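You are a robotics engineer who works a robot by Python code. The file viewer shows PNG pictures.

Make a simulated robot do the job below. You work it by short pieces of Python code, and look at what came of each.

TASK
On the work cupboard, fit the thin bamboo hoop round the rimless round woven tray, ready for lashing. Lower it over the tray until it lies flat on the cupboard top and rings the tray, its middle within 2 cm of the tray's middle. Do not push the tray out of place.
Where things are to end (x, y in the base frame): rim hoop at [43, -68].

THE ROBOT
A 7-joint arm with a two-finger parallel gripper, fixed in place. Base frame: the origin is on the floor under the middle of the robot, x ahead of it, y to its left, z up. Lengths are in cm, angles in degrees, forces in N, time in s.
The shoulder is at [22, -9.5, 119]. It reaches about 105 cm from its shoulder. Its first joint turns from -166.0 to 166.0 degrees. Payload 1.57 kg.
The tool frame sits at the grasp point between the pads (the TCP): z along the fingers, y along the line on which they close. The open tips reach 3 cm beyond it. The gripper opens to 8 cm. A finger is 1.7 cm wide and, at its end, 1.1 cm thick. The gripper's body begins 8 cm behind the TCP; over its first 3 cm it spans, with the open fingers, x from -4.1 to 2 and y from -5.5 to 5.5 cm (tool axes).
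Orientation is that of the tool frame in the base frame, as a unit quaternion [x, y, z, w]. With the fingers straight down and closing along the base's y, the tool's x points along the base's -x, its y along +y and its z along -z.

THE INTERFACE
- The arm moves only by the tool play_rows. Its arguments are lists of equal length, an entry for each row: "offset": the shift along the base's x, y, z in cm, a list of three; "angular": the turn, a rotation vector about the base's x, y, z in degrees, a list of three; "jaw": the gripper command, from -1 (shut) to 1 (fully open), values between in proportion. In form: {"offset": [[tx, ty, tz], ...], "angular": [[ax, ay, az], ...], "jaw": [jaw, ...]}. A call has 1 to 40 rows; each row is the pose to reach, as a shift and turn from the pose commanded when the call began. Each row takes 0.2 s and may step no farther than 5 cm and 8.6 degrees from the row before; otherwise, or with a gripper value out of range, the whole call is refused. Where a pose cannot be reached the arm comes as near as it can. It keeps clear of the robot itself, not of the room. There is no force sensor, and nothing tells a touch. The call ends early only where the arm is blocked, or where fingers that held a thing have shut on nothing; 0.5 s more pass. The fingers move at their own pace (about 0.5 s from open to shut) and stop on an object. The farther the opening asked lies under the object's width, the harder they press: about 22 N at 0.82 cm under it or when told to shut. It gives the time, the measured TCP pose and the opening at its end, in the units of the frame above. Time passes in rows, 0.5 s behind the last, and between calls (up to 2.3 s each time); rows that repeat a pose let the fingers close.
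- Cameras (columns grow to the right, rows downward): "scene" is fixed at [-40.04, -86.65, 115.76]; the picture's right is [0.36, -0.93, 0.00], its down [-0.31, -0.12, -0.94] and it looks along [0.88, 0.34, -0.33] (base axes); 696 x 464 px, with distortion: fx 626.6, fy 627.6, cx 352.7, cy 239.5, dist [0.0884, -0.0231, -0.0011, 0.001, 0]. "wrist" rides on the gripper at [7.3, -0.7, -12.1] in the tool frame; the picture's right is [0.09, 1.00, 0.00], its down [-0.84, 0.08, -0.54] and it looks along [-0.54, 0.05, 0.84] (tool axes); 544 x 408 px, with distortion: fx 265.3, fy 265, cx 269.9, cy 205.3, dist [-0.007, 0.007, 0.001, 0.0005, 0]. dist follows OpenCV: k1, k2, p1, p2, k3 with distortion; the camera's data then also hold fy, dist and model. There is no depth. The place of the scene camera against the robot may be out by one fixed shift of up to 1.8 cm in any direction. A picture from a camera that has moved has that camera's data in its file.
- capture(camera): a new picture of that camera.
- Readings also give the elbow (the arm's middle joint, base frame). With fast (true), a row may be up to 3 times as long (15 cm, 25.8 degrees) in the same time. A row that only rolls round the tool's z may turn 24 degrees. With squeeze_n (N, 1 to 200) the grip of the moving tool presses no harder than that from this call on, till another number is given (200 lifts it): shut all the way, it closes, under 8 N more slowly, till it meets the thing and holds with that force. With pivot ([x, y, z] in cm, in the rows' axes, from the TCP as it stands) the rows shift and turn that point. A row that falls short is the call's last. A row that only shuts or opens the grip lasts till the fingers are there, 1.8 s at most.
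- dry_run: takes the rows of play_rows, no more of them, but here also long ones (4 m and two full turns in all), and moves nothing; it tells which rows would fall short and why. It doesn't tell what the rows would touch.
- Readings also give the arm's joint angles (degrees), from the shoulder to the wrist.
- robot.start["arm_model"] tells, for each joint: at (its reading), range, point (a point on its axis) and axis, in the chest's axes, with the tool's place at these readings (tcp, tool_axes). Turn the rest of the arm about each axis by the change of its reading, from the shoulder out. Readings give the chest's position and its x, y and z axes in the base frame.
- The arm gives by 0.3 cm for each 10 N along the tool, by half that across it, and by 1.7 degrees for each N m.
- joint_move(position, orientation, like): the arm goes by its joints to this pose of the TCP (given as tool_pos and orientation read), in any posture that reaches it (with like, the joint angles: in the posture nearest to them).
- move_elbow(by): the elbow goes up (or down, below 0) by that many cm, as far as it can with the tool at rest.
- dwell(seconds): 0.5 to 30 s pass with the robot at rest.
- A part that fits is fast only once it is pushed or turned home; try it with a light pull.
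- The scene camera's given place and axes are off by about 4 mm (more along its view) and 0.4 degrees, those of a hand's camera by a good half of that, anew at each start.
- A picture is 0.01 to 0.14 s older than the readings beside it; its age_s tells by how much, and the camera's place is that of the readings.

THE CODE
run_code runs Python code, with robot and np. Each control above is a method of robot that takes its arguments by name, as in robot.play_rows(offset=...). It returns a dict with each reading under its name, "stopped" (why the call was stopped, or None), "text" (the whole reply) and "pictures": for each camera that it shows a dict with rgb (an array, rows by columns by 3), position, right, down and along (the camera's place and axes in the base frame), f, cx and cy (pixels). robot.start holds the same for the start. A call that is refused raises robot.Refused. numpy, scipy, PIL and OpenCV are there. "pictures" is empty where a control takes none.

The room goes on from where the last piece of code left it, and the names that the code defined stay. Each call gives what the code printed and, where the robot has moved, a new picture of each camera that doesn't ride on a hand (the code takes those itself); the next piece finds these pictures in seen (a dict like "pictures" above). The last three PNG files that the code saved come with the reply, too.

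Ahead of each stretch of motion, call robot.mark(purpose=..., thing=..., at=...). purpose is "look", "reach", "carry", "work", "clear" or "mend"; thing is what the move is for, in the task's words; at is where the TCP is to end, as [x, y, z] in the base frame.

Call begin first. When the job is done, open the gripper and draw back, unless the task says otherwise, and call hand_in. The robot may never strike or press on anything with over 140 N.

Request:
begin()

```text
The code runs in /workdir/runs/start0.
time_s: 0.0
tool_pos: [46.6, -42.45, 99.36]
orientation: [0.0, 1.0, 0.001, 0.0]
gripper_width: 8.02
joint angles: [51.6, 26.1, -1.9, 132.1, -4.1, 25.1, -61.8]
elbow: [36.13, -27.34, 156.33]
chest position: [22.16, -0.15, 118.99]
chest axes: [[1.0, 0.0, -0.0008], [0.0, 1.0, 0.0013], [0.0008, -0.0013, 1.0]]
at 0 s; pictures: scene
```

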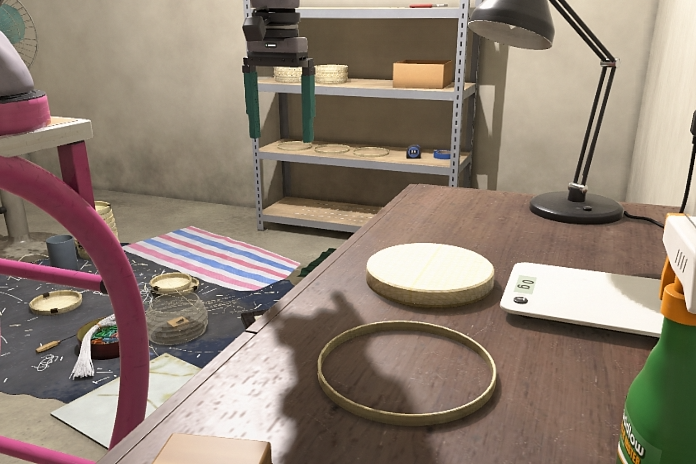

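```python
import cv2, json
from PIL import Image
print({k:v for k,v in robot.start.items() if k not in('pictures',)})
s=robot.capture(camera='scene'); w=robot.capture(camera='wrist')
print(s['text']); print(w['text'])
S=s['pictures']['scene']; W=w['pictures']['wrist']
for P in (S,W): print({k:v for k,v in P.items() if k!='rgb'})
Image.fromarray(S['rgb']).crop((290,220,530,440)).resize((1200,1100),Image.BICUBIC).save('s_crop.png')
Image.fromarray(W['rgb']).resize((1088,816),Image.BICUBIC).save('w0.png')
```

```text
{'stopped': None, 'text': 'time_s: 0.0\ntool_pos: [46.6, -42.45, 99.36]\norientation: [0.0, 1.0, 0.001, 0.0]\ngripper_width: 8.02\njoint angles: [51.6, 26.1, -1.9, 132.1, -4.1, 25.1, -61.8]\nelbow: [36.13, -27.34, 156.33]\nchest position: [22.16, -0.15, 118.99]\nchest axes: [[1.0, 0.0, -0.0008], [0.0, 1.0, 0.0013], [0.0008, -0.0013, 1.0]]', 'time_s': 0.0, 'tool_pos': [46.6, -42.45, 99.36], 'orientation': [0.0, 1.0, 0.001, 0.0], 'gripper_width': 8.02, 'joint angles': [51.6, 26.1, -1.9, 132.1, -4.1, 25.1, -61.8], 'elbow': [36.13, -27.34, 156.33], 'chest position': [22.16, -0.15, 118.99], 'chest axes': [[1.0, 0.0, -0.0008], [0.0, 1.0, 0.0013], [0.0008, -0.0013, 1.0]], 'arm_model': {'at': [51.58, 26.13, -1.91, 132.15, -4.11, 25.14, -61.76], 'range': [[-164.0, 164.0], [-84.0, 118.0], [-147.0, 147.0], [2.0, 147.0], [-164.0, 164.0], [-164.0, 164.0], [-172.0, 172.0]], 'point': [[-0.08, -9.36, -14.92], [-0.1, -9.34, 0.08], [3.46, -13.83, 11.79], [13.92, -27.23, 37.34], [18.8, -34.01, 27.4], [24.33, -42.04, 3.07], [24.33, -42.05, -3.93]], 'axis': [[0.0008, -0.0013, -1.0], [0.7835, 0.6214, -0.0002], [0.273, -0.344, 0.8984], [0.8017, 0.5976, -0.0148], [0.2111, -0.3062, -0.9283], [0.7632, 0.409, -0.5002], [0.0009, -0.0017, -1.0]], 'slides': [False, False, False, False, False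, False, False], 'tcp': [24.35, -42.07, -19.43], 'tool_axes': [[-1.0, -0.0002, -0.0009], [-0.0002, 1.0, -0.0017], [0.0009, -0.0017, -1.0]]}}
taken
taken
{'position': array([-40.04, -86.65, 115.76]), 'right': array([ 0.3584, -0.9336,  0.    ]), 'down': array([-0.3098, -0.1189, -0.9433]), 'along': array([ 0.8807,  0.3381, -0.3319]), 'f': 626.6, 'cx': 352.7, 'cy': 239.5, 'fy': 627.6, 'dist': array([ 0.0884, -0.0231, -0.0011,  0.001 ,  0.    ]), 'model': 'radial', 'age_s': 0.074}
{'position': array([ 39.14, -43.21, 111.52]), 'right': array([-9.200e-02,  9.957e-01,  7.000e-04]), 'down': array([0.837 , 0.077 , 0.5418]), 'along': array([ 0.5395,  0.0504, -0.8405]), 'f': 265.3, 'cx': 269.9, 'cy': 205.3, 'fy': 265.0, 'dist': array([-0.007 ,  0.007 ,  0.001 ,  0.0005,  0.    ]), 'model': 'radial', 'age_s': 0.07}
at 0 s; pictures: s_crop.png, w0.png
```

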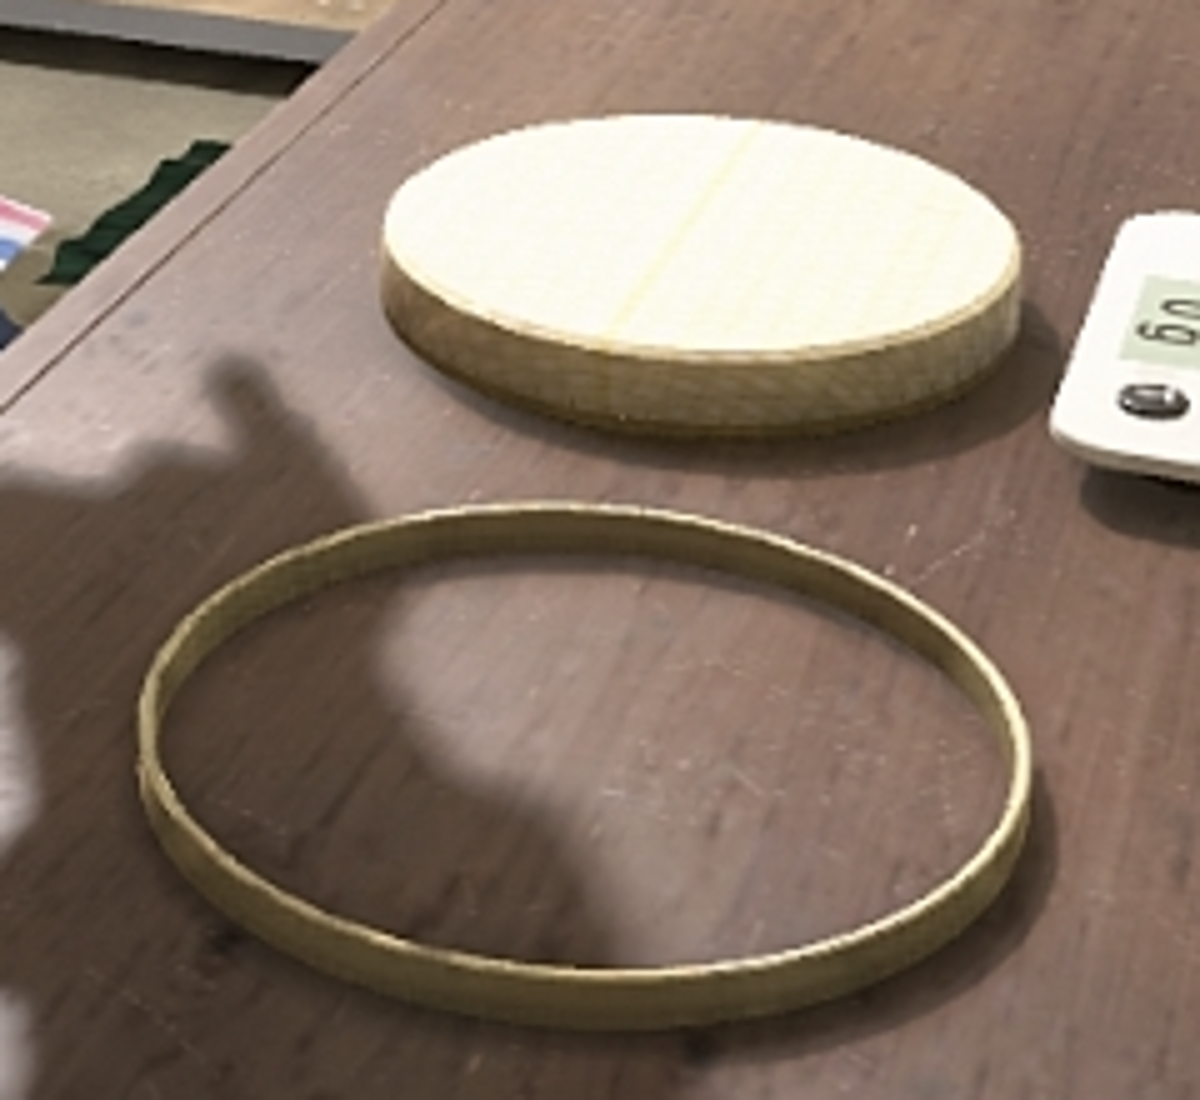

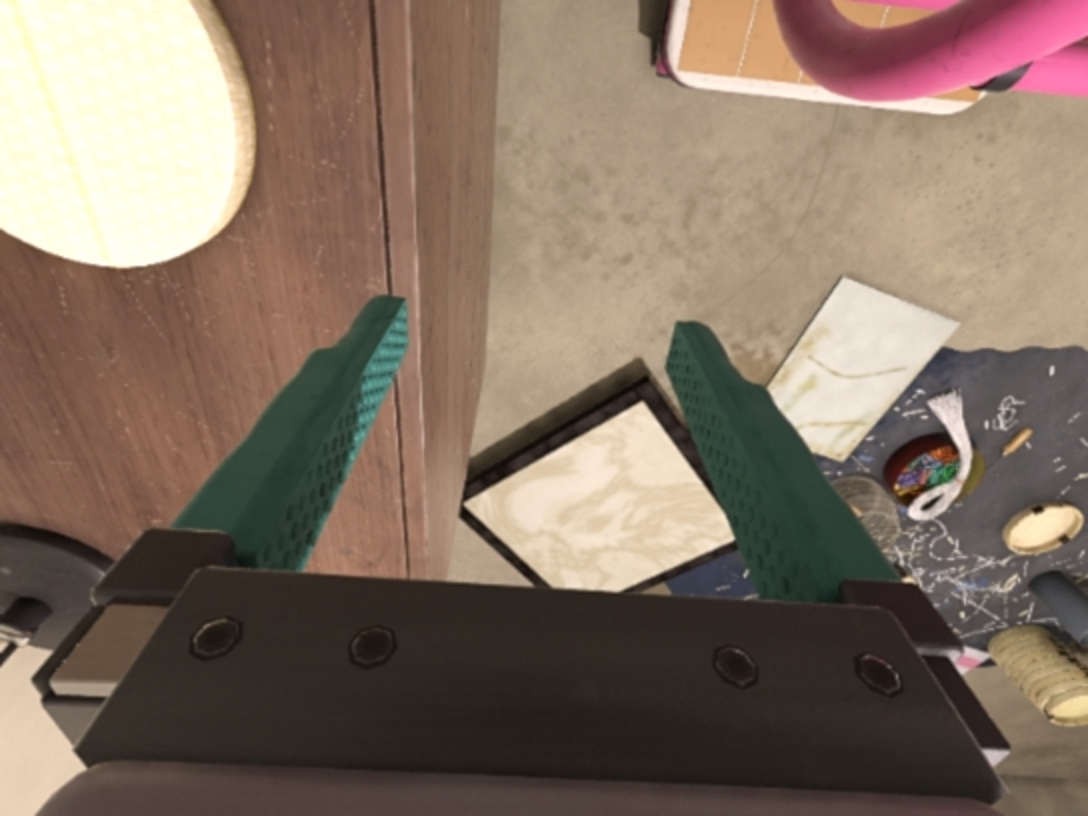

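```python
from scipy.optimize import least_squares
from scipy import ndimage as ndi
from scipy.spatial.transform import Rotation as Rot
def KM(P): return np.array([[P['f'],0,P['cx']],[0,P['fy'],P['cy']],[0,0,1.]])
def RM(P): return np.array([P['right'],P['down'],P['along']],float)
def rays(P,uv):
    uv=np.array(uv,float).reshape(-1,1,2)
    n=cv2.undistortPoints(uv,KM(P),np.array(P['dist'])).reshape(-1,2)
    d=np.c_[n,np.ones(len(n))]@RM(P)
    return d/np.linalg.norm(d,axis=1)[:,None]
def onz(P,uv,z):
    d=rays(P,uv); o=np.array(P['position']); t=(z-o[2])/d[:,2]
    return o+d*t[:,None]
def proj(P,X):
    X=np.array(X,float).reshape(-1,3)
    c=(X-np.array(P['position']))@RM(P).T
    return cv2.projectPoints(c,np.zeros(3),np.zeros(3),KM(P),np.array(P['dist']))[0].reshape(-1,2)
def fitc(p):
    A=np.c_[2*p[:,0],2*p[:,1],np.ones(len(p))]; b=(p[:,:2]**2).sum(1)
    x=np.linalg.lstsq(A,b,rcond=None)[0]; r=np.sqrt(x[2]+x[0]**2+x[1]**2)
    return x[0],x[1],r,np.std(np.hypot(p[:,0]-x[0],p[:,1]-x[1]))
def blob_edge(P,seed,thr,up=4):
    g=P['rgb'][:,:,1].astype(np.float32)
    G=cv2.resize(g,None,fx=up,fy=up,interpolation=cv2.INTER_CUBIC)
    m=G>thr; l,n=ndi.label(m); m=ndi.binary_fill_holes(l==l[seed[1]*up,seed[0]*up])
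    c=max(cv2.findContours(m.astype(np.uint8),cv2.RETR_EXTERNAL,cv2.CHAIN_APPROX_NONE)[0],key=len).reshape(-1,2)
    c=(c+0.5)/up-0.5
    h,w_=g.shape
    return c[(c[:,0]>2)&(c[:,1]>2)&(c[:,0]<w_-3)&(c[:,1]<h-3)]
es=blob_edge(S,(430,265),215); ew=blob_edge(W,(50,60),228)
for z in np.arange(78,90,1.):
    print(z,np.round(fitc(onz(S,es,z)),2),np.round(fitc(onz(W,ew,z)),2))
Image.fromarray(S['rgb']).resize((1392,928),Image.BICUBIC).save('s0.png')
```

```text
78.0 [ 53.23 -64.02  10.23   0.17] [ 42.55 -69.43   9.59   0.1 ]
79.0 [ 50.76 -64.61   9.95   0.17] [ 42.45 -68.65   9.31   0.1 ]
80.0 [ 48.29 -65.21   9.68   0.16] [ 42.35 -67.87   9.02   0.1 ]
81.0 [ 45.82 -65.81   9.41   0.16] [ 42.24 -67.08   8.73   0.1 ]
82.0 [ 43.35 -66.41   9.14   0.15] [ 42.14 -66.3    8.45   0.09]
83.0 [ 40.88 -67.01   8.87   0.15] [ 42.04 -65.52   8.16   0.09]
84.0 [ 38.41 -67.61   8.6    0.14] [ 41.94 -64.74   7.88   0.09]
85.0 [ 35.94 -68.21   8.33   0.14] [ 41.84 -63.96   7.59   0.08]
86.0 [ 33.47 -68.81   8.06   0.14] [ 41.74 -63.17   7.3    0.08]
87.0 [ 31.   -69.41   7.79   0.13] [ 41.63 -62.39   7.02   0.08]
88.0 [ 28.53 -70.01   7.52   0.13] [ 41.53 -61.61   6.73   0.07]
89.0 [ 26.06 -70.61   7.25   0.12] [ 41.43 -60.83   6.44   0.07]
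at 0 s; pictures: s0.png
```

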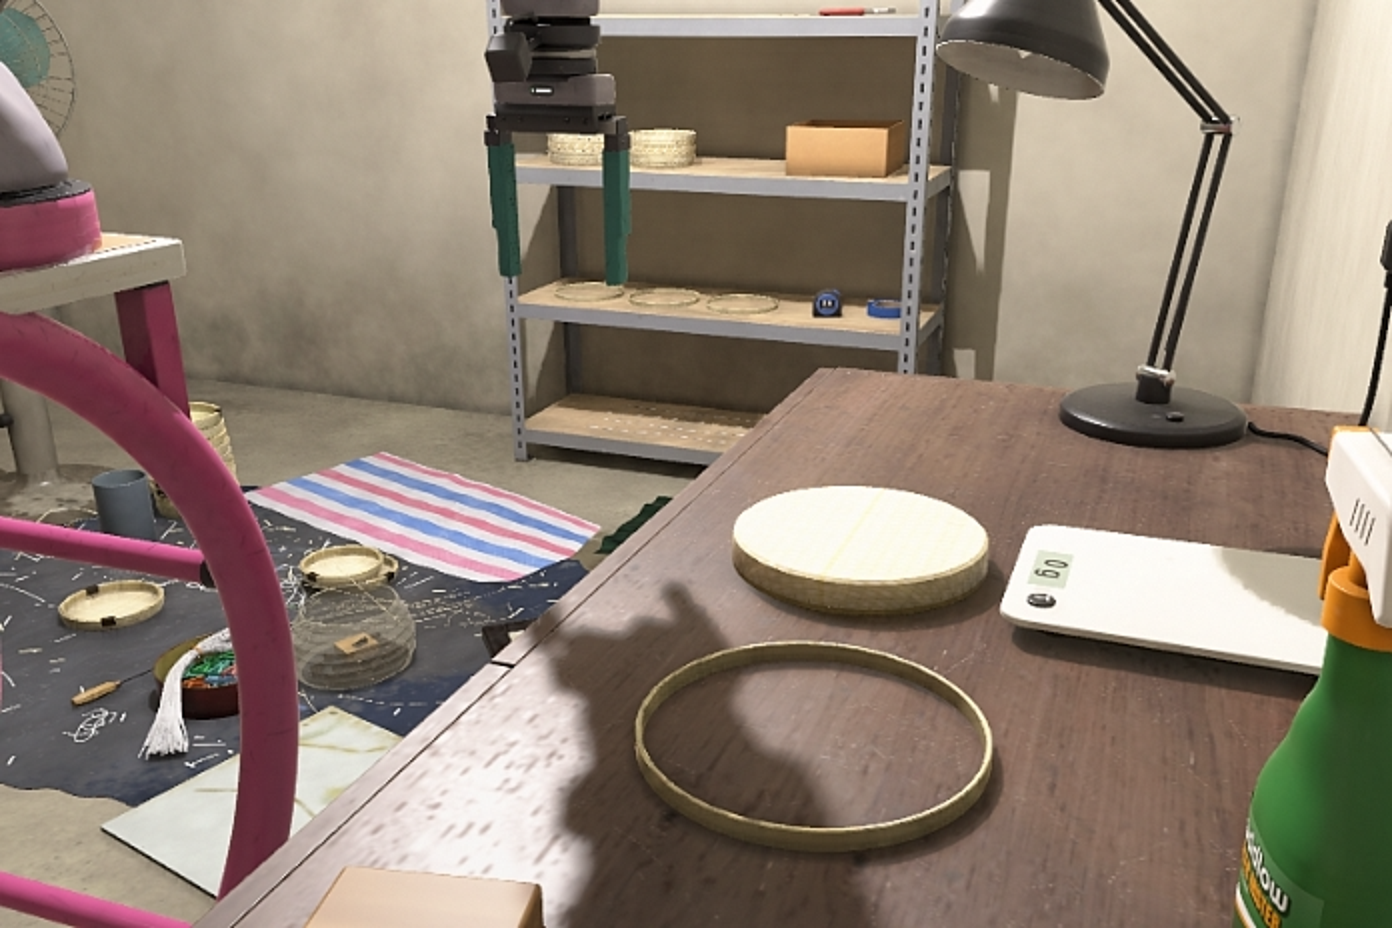

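```python
def zoom(P,box,k,name,pts=None,gam=1.0):
    x0,y0,x1,y1=box
    a=P['rgb'][y0:y1,x0:x1]
    a=(255*(a/255.)**gam).astype(np.uint8)
    a=cv2.resize(a,None,fx=k,fy=k,interpolation=cv2.INTER_CUBIC).copy()
    cols=[(255,0,0),(0,255,0),(0,128,255),(255,0,255),(0,255,255),(255,255,0)]
    if pts is not None:
        for i,pp in enumerate(pts):
            for u,v in pp:
                cv2.circle(a,(int(round((u-x0+.5)*k-.5)),int(round((v-y0+.5)*k-.5))),2 if len(pp)<40 else 1,cols[i%6],-1)
    Image.fromarray(a).save(name)
T=np.array(robot.start['tool_pos'])
tips=[T+[dx,sy*dy,-3] for sy in(-1,1) for dy in (4.01,5.11) for dx in(-.85,.85)]
print(proj(S,tips)); print(proj(W,tips))
zoom(S,(230,90,330,160),12,'a.png',[proj(S,tips)])
zoom(W,(150,120,400,220),5,'b.png',[proj(W,tips)])
zoom(W,(0,0,220,160),5,'c.png',gam=2.0)
```

```text
[[308.20610981 153.56307078]
 [312.83327144 151.47445915]
 [314.80960496 154.10295291]
 [319.35155636 151.99699432]
 [261.47990176 149.69356749]
 [266.69625554 147.72638428]
 [255.25517815 149.17167802]
 [260.54828045 147.22049013]]
[[206.64088166 157.26348334]
 [207.58759066 181.90636734]
 [188.41303226 155.72978078]
 [190.33943121 180.52788047]
 [336.09700846 168.2896923 ]
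 [330.26286865 191.79983852]
 [353.36121823 169.77805976]
 [346.6474773  193.13312701]]
at 0 s; pictures: a.png, b.png, c.png
```

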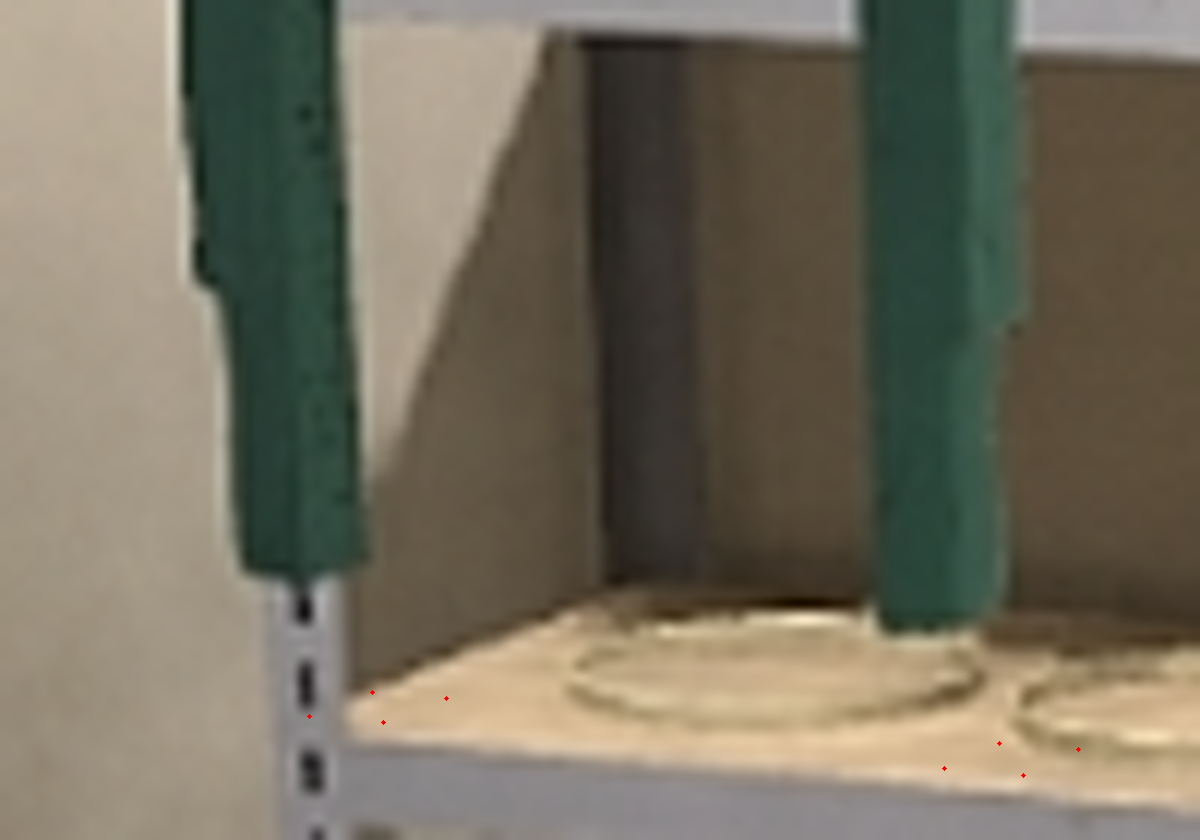

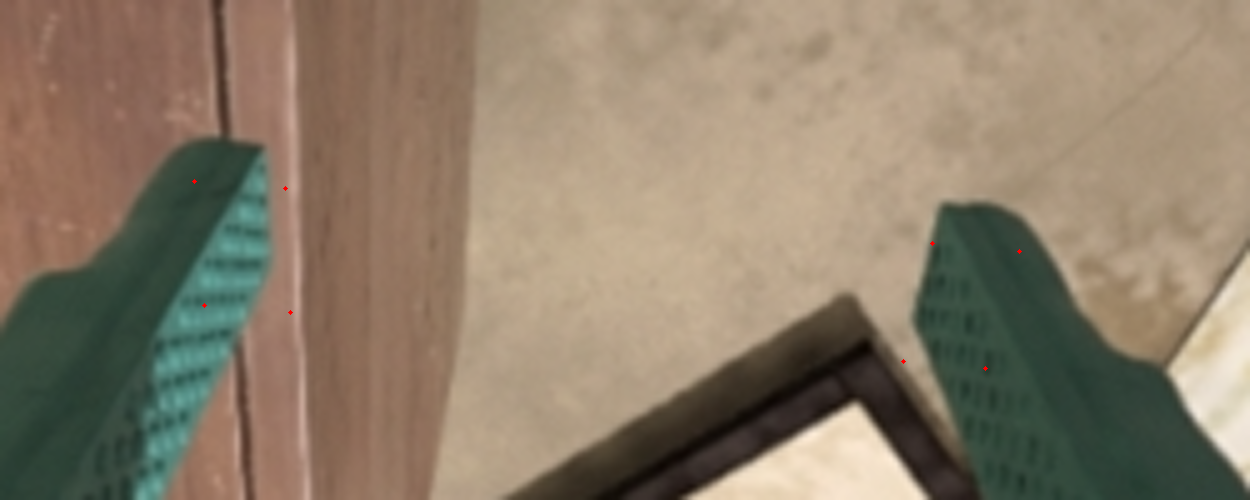

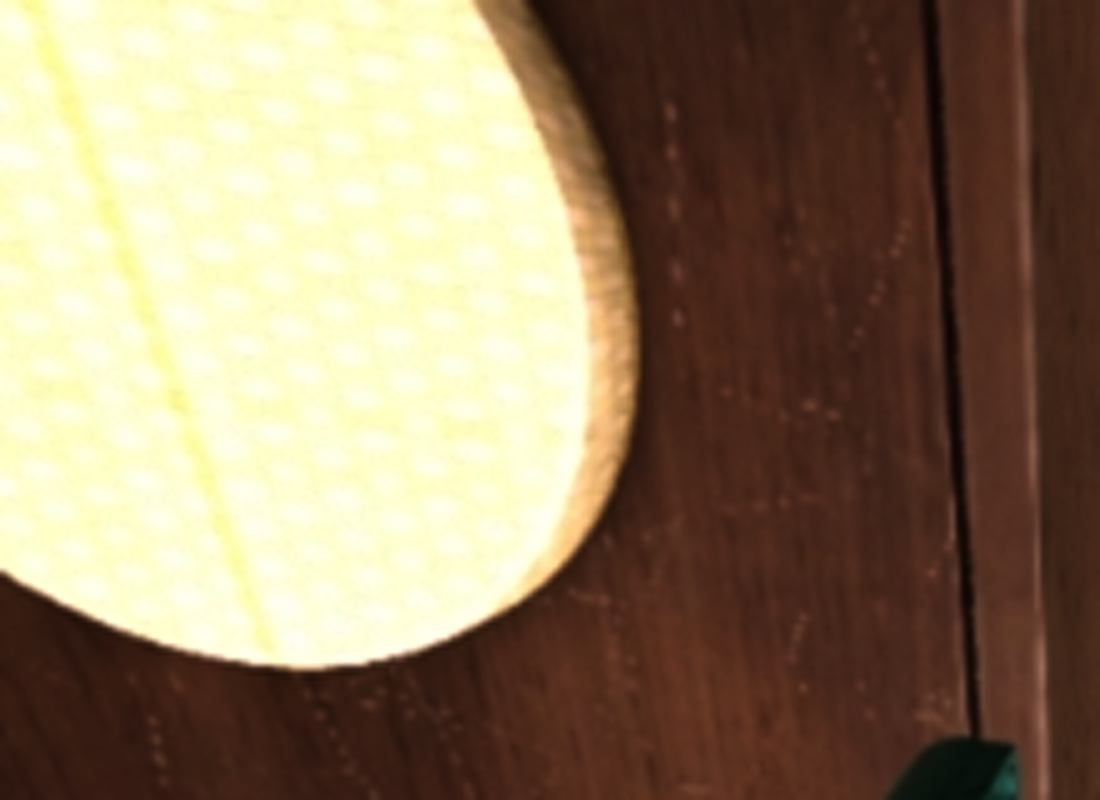

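```python
Rt=Rot.from_quat(robot.start['orientation']).as_matrix()
def toolray(P,uv,T,Rt):
    return (np.array(P['position'])-T)@Rt, rays(P,uv)@Rt
uv=np.array([[263,146],[271,268],[941,204],[914,322]])/5+[150,120]-0.4
o,d=toolray(W,uv,T,Rt); print(o)
for di,yy in zip(d,(-4.01,-4.01,4.01,4.01)): print(o+di*(yy-o[1])/di[1])
zoom(S,(355,232,505,318),9,'a.png',gam=0.8)
zoom(S,(310,312,410,432),10,'b.png',gam=0.7)
zoom(S,(405,312,505,432),10,'c.png',gam=0.7)
```

```text
[  7.46        -0.7356785  -12.16149568]
[ 1.80453109 -4.01        1.90973438]
[ 0.24344391 -4.01        2.02426647]
[1.34969759 4.01       3.08061851]
[-0.25621853  4.01        2.9890562 ]
at 0 s; pictures: a.png, b.png, c.png
```

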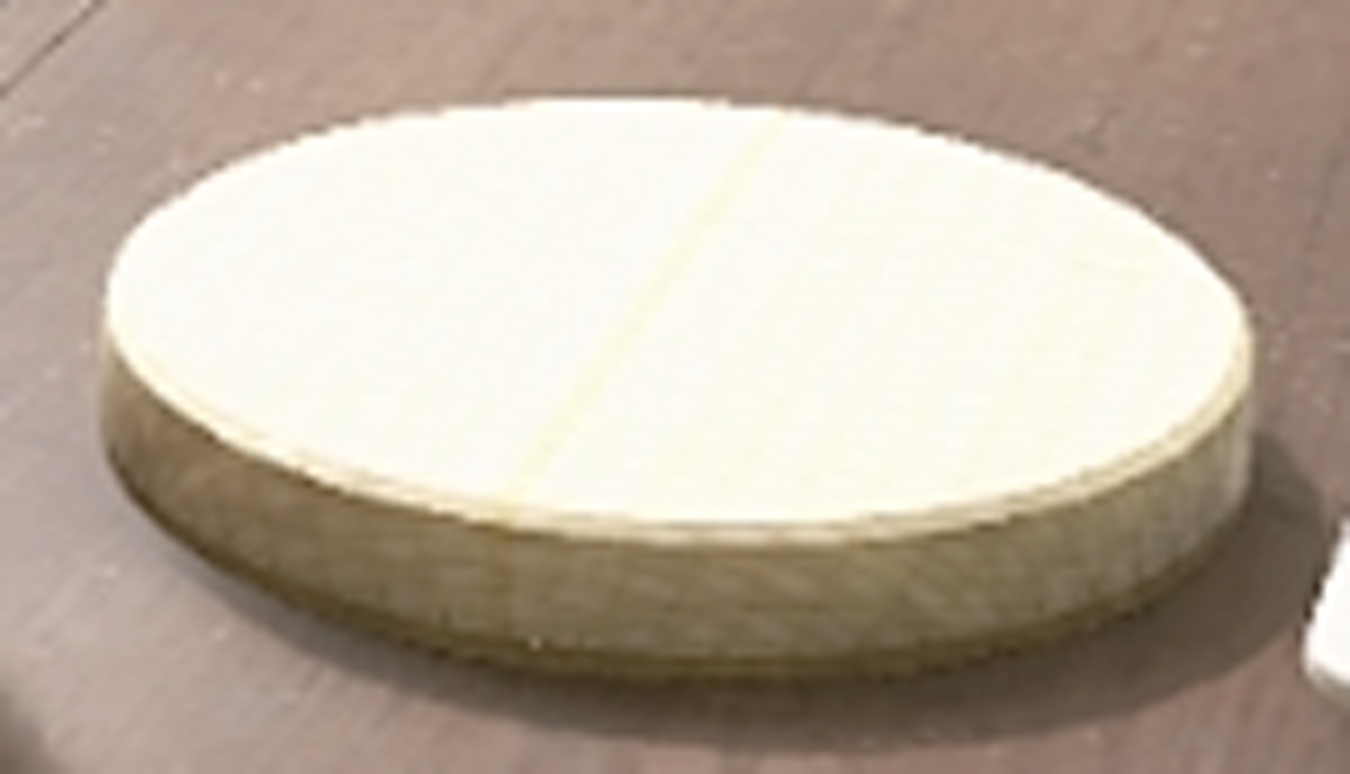

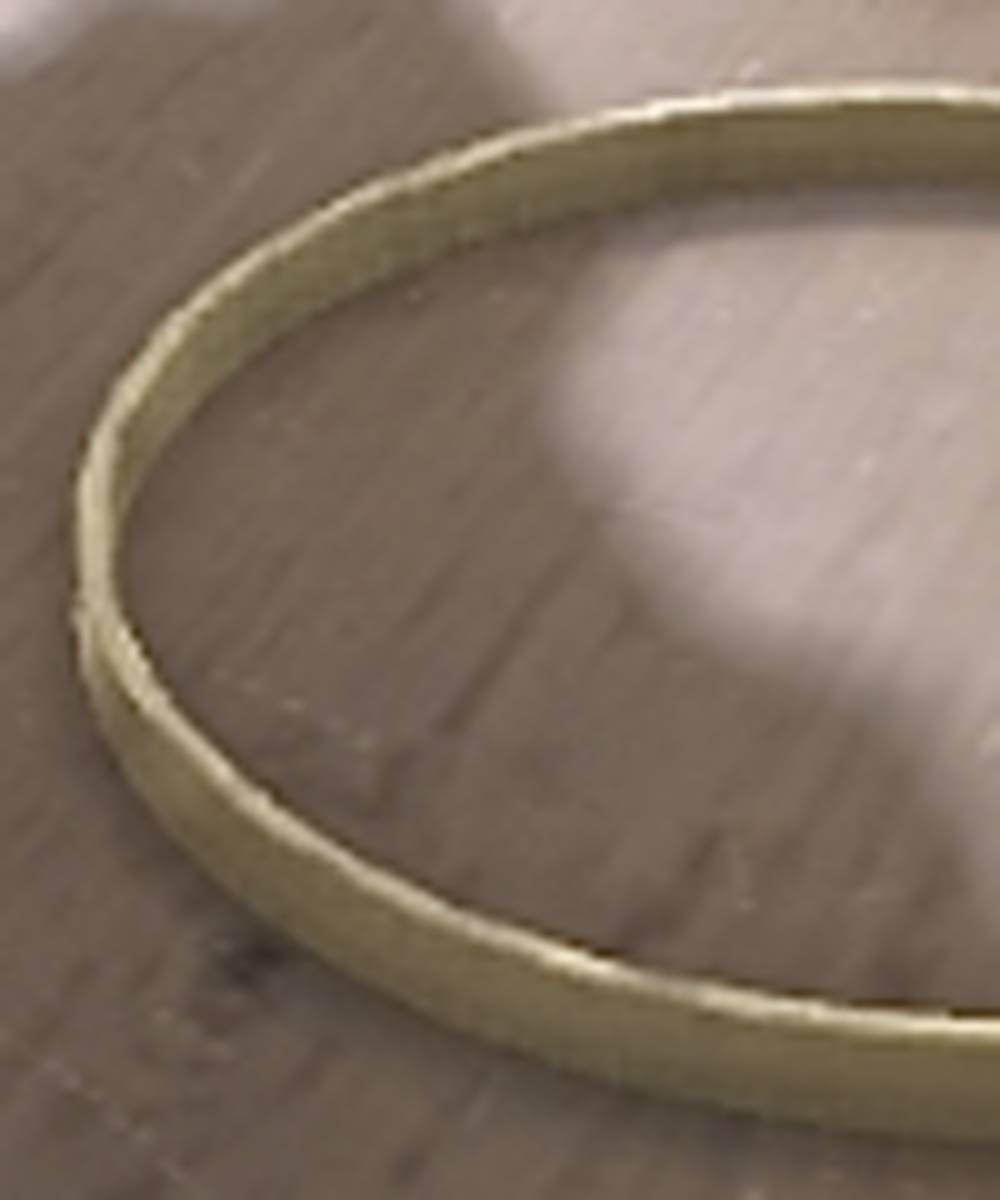

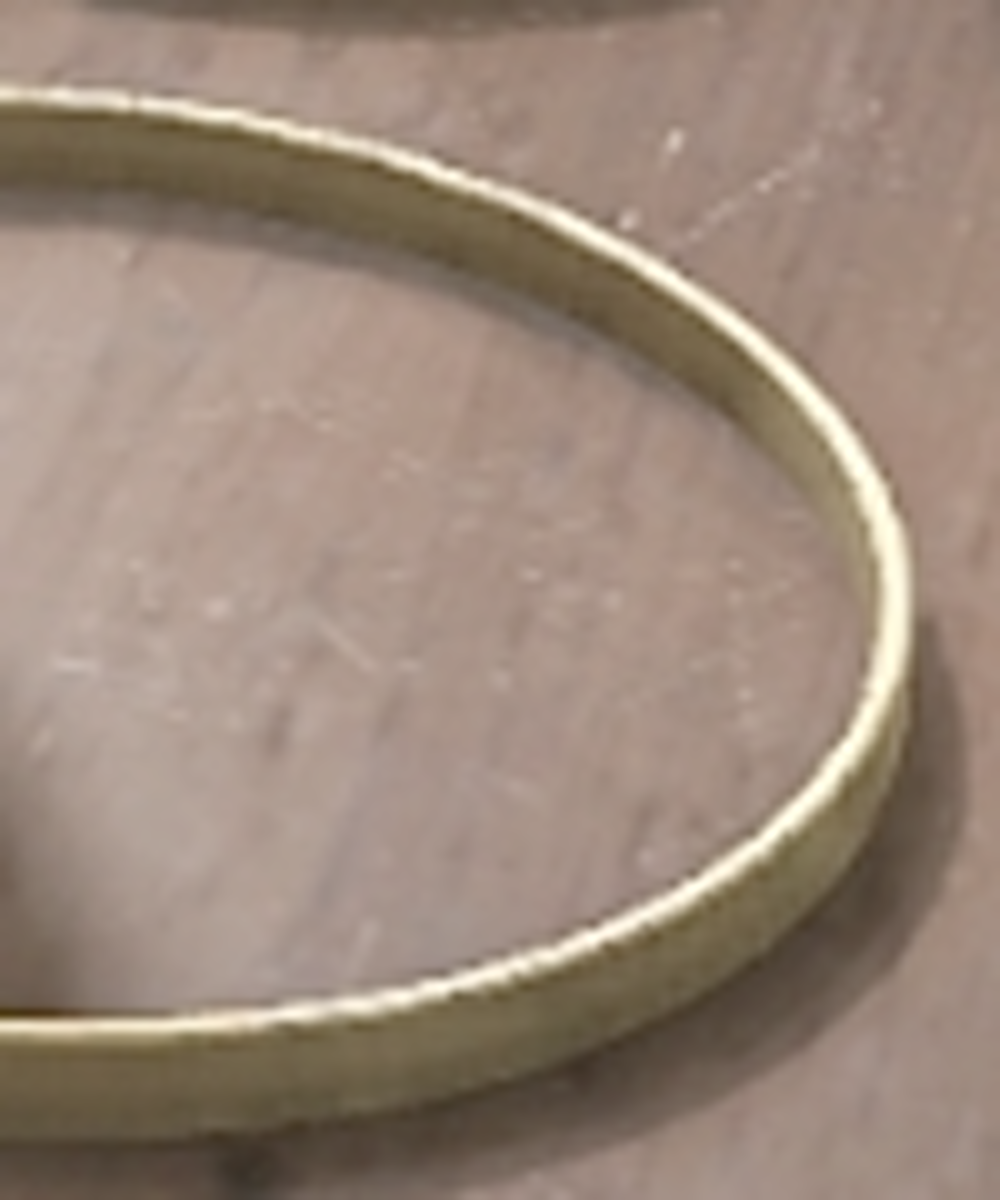

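```python
def unz(p,box,k): return (np.array(p,float)+.5)/k-.5+box[:2]
S1=dict(S); S1['position']=S['position']+np.array([0,-1.0,-1.4])
hoop_top=np.r_[unz([[900,92],[700,103],[500,146],[400,182],[300,235],[200,305],[130,392],[95,520],[120,645],[200,755],[300,833],[400,893],[600,968],[800,1012],[980,1026]],[310,312],10),
 unz([[200,113],[400,163],[600,240],[750,338],[850,460],[895,590],[860,730],[750,852],[600,935],[400,998],[200,1023]],[405,312],10)]
hoop_bot_out=np.r_[unz([[200,865],[300,948],[500,1050],[700,1105],[900,1135]],[310,312],10),unz([[100,1140],[300,1126],[500,1080],[700,990],[830,885]],[405,312],10)]
hoop_bot_in=np.r_[unz([[300,315],[400,272],[600,215],[800,188]],[310,312],10),unz([[100,188],[300,222],[500,282],[700,385]],[405,312],10)]
tray_bot=unz([[300,606],[400,645],[550,678],[700,688],[850,680],[1000,652],[1150,594]],[355,232],9)
tray_sh=unz([[200,412],[300,465],[450,515],[600,540],[750,547],[900,535],[1050,500],[1180,440]],[355,232],9)
for zt in (80,80.5,81):
    print('zt',zt,np.round(fitc(onz(S1,es,zt)),2),np.round(fitc(onz(W,ew,zt)),2))
zt=80.6
c=fitc(onz(S1,es,zt-.15)); print(c)
for z in (78.4,78.2,78,77.8): 
    p=onz(S1,tray_bot,z); print(z,np.round(np.hypot(p[:,0]-c[0],p[:,1]-c[1]),2))
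for zh in (79.2,79.4,79.6):
    h=fitc(onz(S1,hoop_top,zh)); print(zh,np.round(h,2))
    for dz in(1.2,1.3,1.4):
        p=onz(S1,hoop_bot_out,zh-dz); q=onz(S1,hoop_bot_in,zh-dz)
        print('  ',dz,np.hypot(p[:,0]-h[0],p[:,1]-h[1]).mean().round(2),np.hypot(q[:,0]-h[0],q[:,1]-h[1]).mean().round(2))
print(onz(S1,[[500,305],[516,263],[576,205],[270,442],[172,434]],80))
```

```text
zt 80 [ 44.83 -67.05   9.3    0.16] [ 42.35 -67.87   9.02   0.1 ]
zt 80.5 [ 43.59 -67.35   9.17   0.15] [ 42.3  -67.48   8.88   0.1 ]
zt 81 [ 42.36 -67.65   9.03   0.15] [ 42.24 -67.08   8.73   0.1 ]
(np.float64(43.71611678091605), np.float64(-67.32319407697103), np.float64(9.182769218553794), np.float64(0.15401296890876015))
78.4 [ 9.84 10.19 10.45 10.43 10.27 10.01  9.72]
78.2 [ 9.49  9.8  10.03 10.01  9.87  9.66  9.48]
78 [9.15 9.41 9.62 9.59 9.47 9.31 9.25]
77.8 [8.82 9.03 9.2  9.17 9.08 8.98 9.03]
79.2 [ 18.1  -71.44   9.5    0.1 ]
   1.2 9.6 9.57
   1.3 9.49 9.73
   1.4 9.38 9.89
79.4 [ 17.77 -71.53   9.45   0.1 ]
   1.2 9.54 9.53
   1.3 9.43 9.69
   1.4 9.32 9.85
79.6 [ 17.44 -71.62   9.39   0.1 ]
   1.2 9.48 9.48
   1.3 9.37 9.64
   1.4 9.26 9.81
[[ 34.48309949 -79.04567867  80.        ]
 [ 50.00376511 -79.04156369  80.        ]
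 [ 85.23563132 -85.71705562  80.        ]
 [ -0.19653187 -64.75007608  80.        ]
 [ -2.17257633 -56.22453047  80.        ]]
at 0 s; pictures: none, as the robot has not moved
```

```python
cmd=np.array(robot.start['tool_pos'],float); jaw_now=1.0
views=[dict(W=W,S=S,T=T,q=robot.start['orientation'],w=8.02,cmd=cmd.copy())]
def jw(w): return w/4.0-1
def ease(n): 
    t=np.arange(1,n+1)/n; return 0.5-0.5*np.cos(np.pi*t)
def snap(r):
    Wn=robot.capture(camera='wrist')['pictures']['wrist']; Sn=robot.capture(camera='scene')['pictures']['scene']
    views.append(dict(W=Wn,S=Sn,T=np.array(r['tool_pos']),q=r['orientation'],w=r['gripper_width'],cmd=cmd.copy()))
    Image.fromarray(Wn['rgb']).resize((1360,1020),Image.BICUBIC).save('w.png')
    print(r['text'], r['stopped']); return Wn,Sn
def go(to,n,jaw=None,ang=(0,0,0),dry=False,**k):
    global cmd,jaw_now
    e=ease(n); d=np.array(to,float)-cmd; j=jaw_now if jaw is None else jaw
    a=dict(offset=[(d*x).tolist() for x in e],angular=[(np.array(ang,float)*x).tolist() for x in e],jaw=[float(jaw_now+(j-jaw_now)*x) for x in e])
    if dry: return robot.dry_run(**a)
    r=robot.play_rows(**a,**k); cmd=np.array(to,float); jaw_now=j
    return r
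print(go([18,-62,82],12,dry=True)['text'])
robot.mark(purpose='reach',thing='thin bamboo hoop',at=[18,-62,81.7])
r=go([30,-55,95],8,jaw=jw(3.0))
W1,S_1=snap(r)
```

```text
every row is in reach
time_s: 3.1
tool_pos: [30.0, -54.76, 95.19]
orientation: [-0.001, 1.0, 0.001, -0.001]
gripper_width: 2.9
joint angles: [80.7, 34.8, 0.8, 124.0, -7.6, 24.5, -85.0]
elbow: [26.79, -37.32, 153.03]
joints allow a turn about the tool's z of: [360.0, -130.0]
chest position: [22.14, -0.18, 119.0]
chest axes: [[1.0, 0.0, -0.0007], [0.0, 1.0, 0.0016], [0.0007, -0.0016, 1.0]] None
at 3 s; pictures: scene, w.png
```

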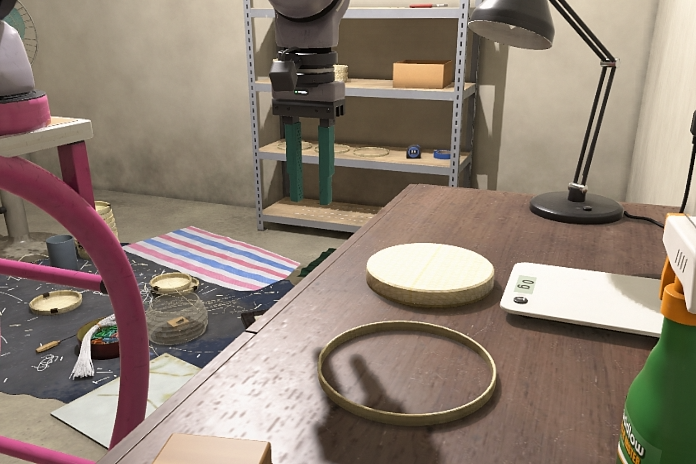

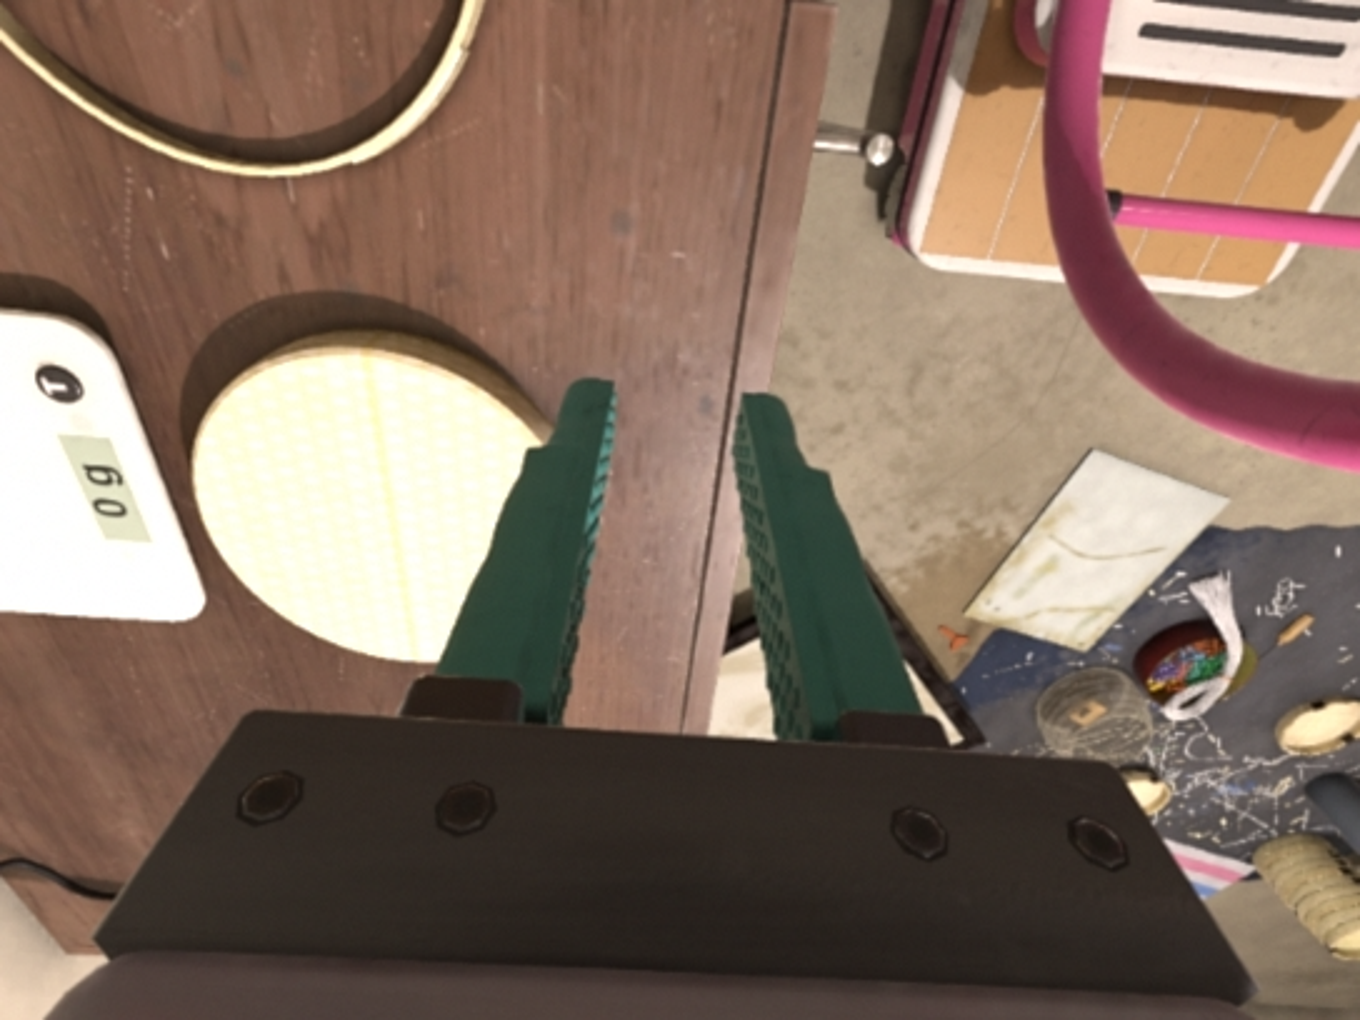

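```python
def ortho(P,z,xr,yr,res=0.05):
    xs=np.arange(xr[0],xr[1],res); ys=np.arange(yr[0],yr[1],res)
    Y,X=np.meshgrid(ys,xs)
    p=np.c_[X.ravel(),Y.ravel(),np.full(X.size,z)]
    uv=fproj(P,p).astype(np.float32)
    return cv2.remap(P['rgb'],uv[:,0].reshape(X.shape),uv[:,1].reshape(X.shape),cv2.INTER_CUBIC)
def fproj(P,X):
    c=(np.array(X,float).reshape(-1,3)-np.array(P['position']))@RM(P).T
    x=c[:,0]/c[:,2]; y=c[:,1]/c[:,2]; k1,k2,p1,p2,_=P['dist']; r2=x*x+y*y; f=1+k1*r2+k2*r2*r2
    return np.c_[P['f']*(x*f+2*p1*x*y+p2*(r2+2*x*x))+P['cx'],P['fy']*(y*f+p1*(r2+2*y*y)+2*p2*x*y)+P['cy']]
a=ortho(W,78,(15,65),(-82,-46)); b=ortho(W1,78,(15,65),(-82,-46))
Image.fromarray(np.hstack([a,b])).save('a.png')
def hp(a): 
    g=a.astype(np.float32).mean(2); return ndi.gaussian_filter(g,1.5)-ndi.gaussian_filter(g,10)
for z in np.arange(76.5,80,.25):
    A=hp(ortho(W,z,(32,52),(-58,-53.5))); B=hp(ortho(W1,z,(31,53),(-59,-52.5)))
    m=cv2.matchTemplate(B,A,cv2.TM_CCOEFF_NORMED); i,j=np.unravel_index(m.argmax(),m.shape)
    print(z,m.max().round(2),(i-20)*.05,(j-20)*.05)
zoom(W1,(200,130,350,230),8,'b.png')
zoom(W1,(60,0,220,90),8,'c.png')
print(W1['position'],RM(W1))
```

```text
76.5 0.15 0.8 0.75
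76.75 0.15 0.65 0.65
77.0 0.14 0.55 0.55
77.25 0.12 0.45 0.45
77.5 0.12 0.35000000000000003 0.35000000000000003
77.75 0.11 -0.4 0.30000000000000004
78.0 0.11 0.05 0.2
78.25 0.11 -0.05 0.1
78.5 0.11 -0.15000000000000002 0.0
78.75 0.11 -0.30000000000000004 -0.1
79.0 0.1 -0.4 -0.2
79.25 0.1 -0.55 -0.25
79.5 0.1 -0.65 -0.35000000000000003
79.75 0.09 0.25 -0.45
[ 22.69 -55.6  107.22] [[-0.0938  0.9956  0.0026]
 [ 0.8372  0.0775  0.5413]
 [ 0.5388  0.0529 -0.8408]]
at 3 s; pictures: a.png, b.png, c.png
```

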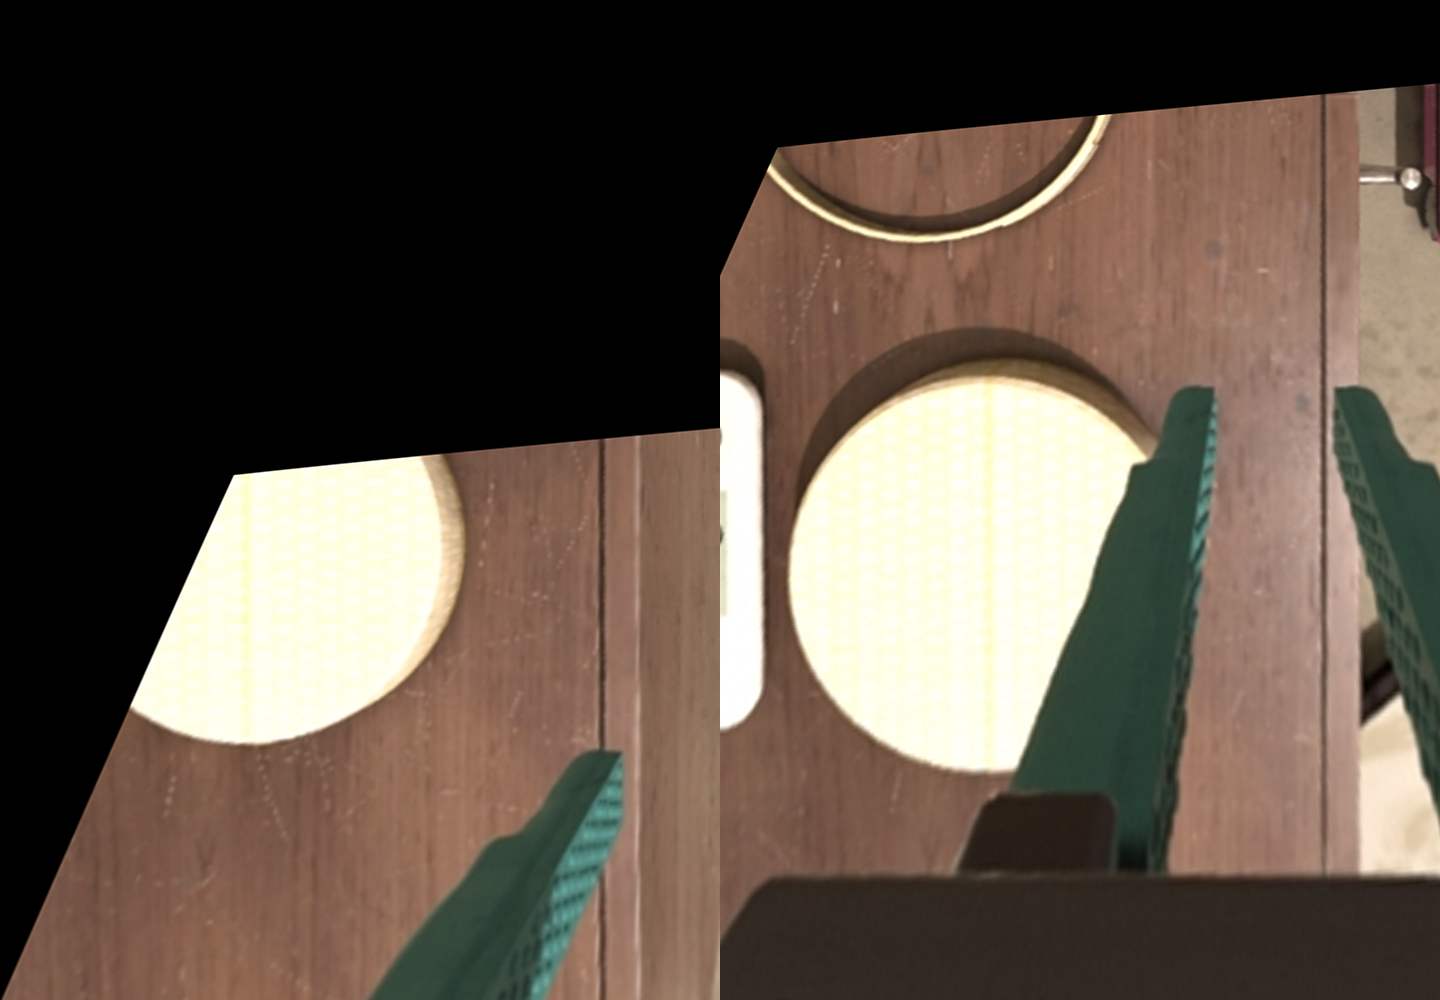

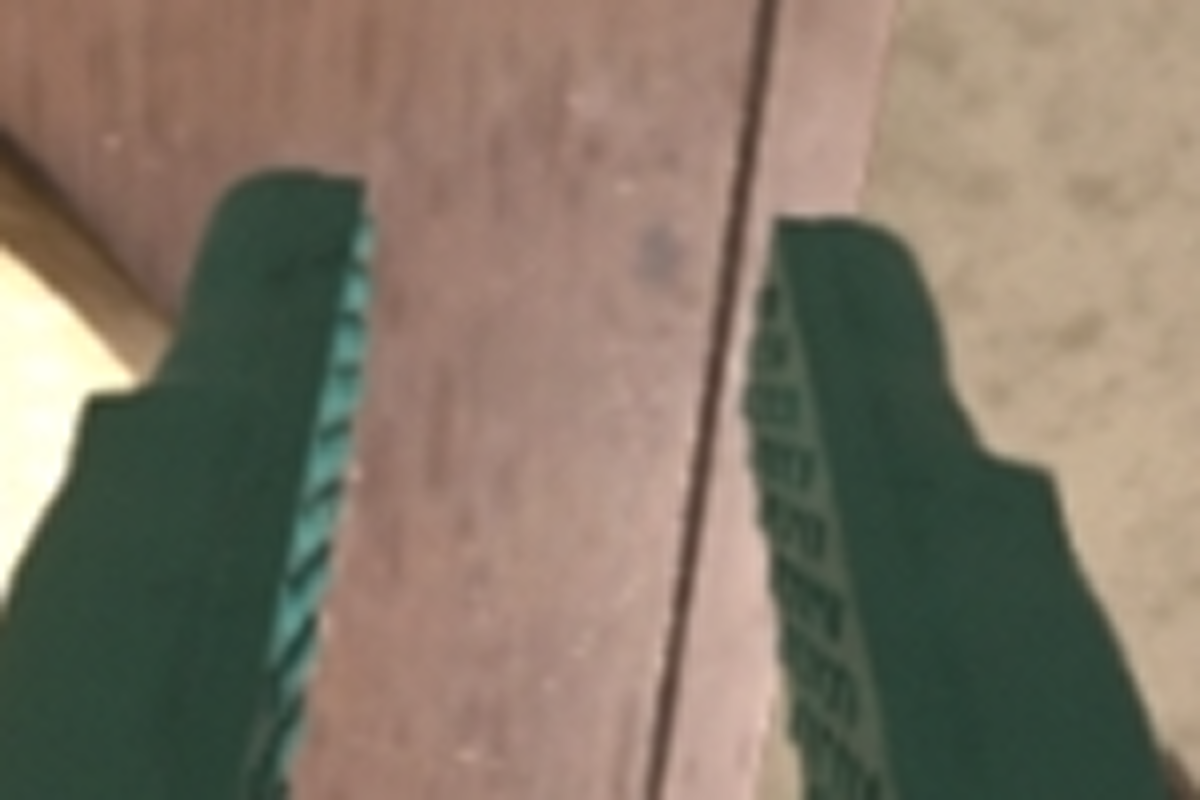

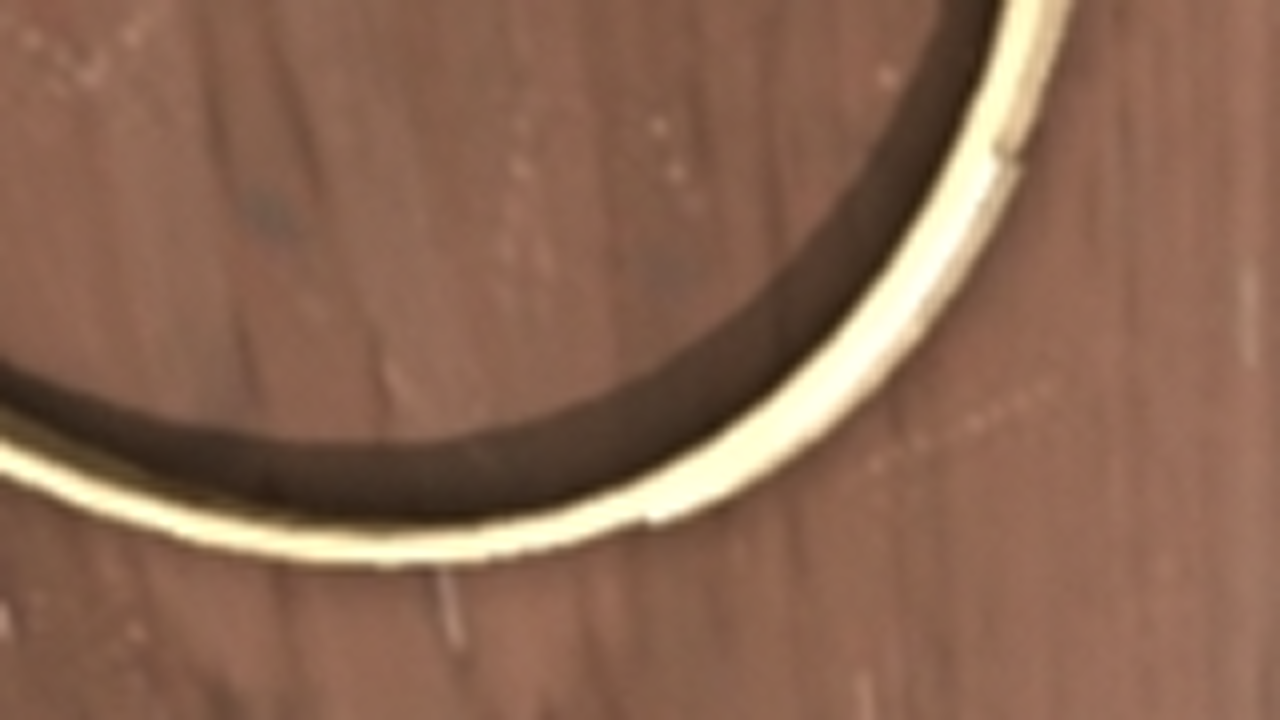

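```python
# fingertip corners in nominal camera frame
for v,uv,wd in ((views[0],unz([[264,146],[940,204]],[150,120],5),8.0),(views[1],unz([[366,180],[775,217]],[200,130],8),3.0)):
    Rv=Rot.from_quat(v['q']).as_matrix(); o,d=toolray(v['W'],uv,v['T'],Rv)
    d=d/d[:,2:3]; t=wd/(d[1,1]-d[0,1]); print(o,(d*t).mean(0))
DC=np.array([-0.65,0.13,0.45])
def corr(v):
    P=dict(v['W']); P['position']=P['position']+Rot.from_quat(v['q']).as_matrix()@DC; return P
def circ(c,r,z,th): 
    th=np.radians(th); return np.c_[c[0]+r*np.cos(th),c[1]+r*np.sin(th),np.full(len(th),z)]
def edge(P,c,r,z,th,sign,span=0.6,ch=1):
    g=P['rgb'][:,:,ch].astype(float); out=[]
    rs=np.arange(-span,span,0.01)+r
    for t in np.radians(th):
        uv=fproj(P,np.c_[c[0]+rs*np.cos(t),c[1]+rs*np.sin(t),np.full(len(rs),z)])
        if uv.min()<1 or uv[:,0].max()>g.shape[1]-2 or uv[:,1].max()>g.shape[0]-2: continue
        pr=ndi.map_coordinates(g,[uv[:,1],uv[:,0]],order=1)
        px=np.linalg.norm(uv[1]-uv[0])
        if sign==0: dd=ndi.gaussian_filter1d(pr,1.0/px,mode='nearest')
        else: dd=sign*ndi.gaussian_filter1d(pr,0.6/px,order=1,mode='nearest')
        out.append(uv[dd.argmax()])
    return np.array(out)
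A=corr(views[0]); B=corr(views[1])
eA=edge(A,(42.9,-67.4),8.9,80.1,np.arange(-35,120,3.),-1,ch=2)
eB=edge(B,(42.9,-67.4),8.9,80.1,np.arange(135,365,3.),-1,ch=2)
for z in np.arange(79.4,81,.2): print(round(z,1),np.round(fitc(onz(A,eA,z)),2),np.round(fitc(onz(B,eB,z)),2))
zoom(A,(0,0,150,150),6,'a.png',[eA]); zoom(B,(65,120,235,280),6,'b.png',[eB])
```

```text
[  7.46        -0.7356785  -12.16149568] [-5.91975942  0.5798754  14.74771636]
[  7.3356883   -0.80130732 -12.01699562] [-5.87366096  0.61098081 14.61830869]
79.4 [ 43.09 -67.89   9.08   0.15] [ 4.302e+01 -6.774e+01  9.250e+00  5.000e-02]
79.6 [ 43.07 -67.73   9.03   0.15] [ 4.287e+01 -6.766e+01  9.180e+00  5.000e-02]
79.8 [ 43.05 -67.58   8.97   0.15] [ 4.273e+01 -6.757e+01  9.120e+00  5.000e-02]
80.0 [ 43.03 -67.42   8.91   0.15] [ 4.258e+01 -6.748e+01  9.050e+00  5.000e-02]
80.2 [ 43.01 -67.26   8.85   0.15] [ 4.244e+01 -6.739e+01  8.980e+00  5.000e-02]
80.4 [ 42.99 -67.11   8.8    0.15] [ 4.23e+01 -6.73e+01  8.91e+00  4.00e-02]
80.6 [ 42.97 -66.95   8.74   0.15] [ 4.215e+01 -6.721e+01  8.850e+00  4.000e-02]
80.8 [ 42.94 -66.79   8.68   0.15] [ 4.201e+01 -6.712e+01  8.780e+00  4.000e-02]
at 3 s; pictures: a.png, b.png
```

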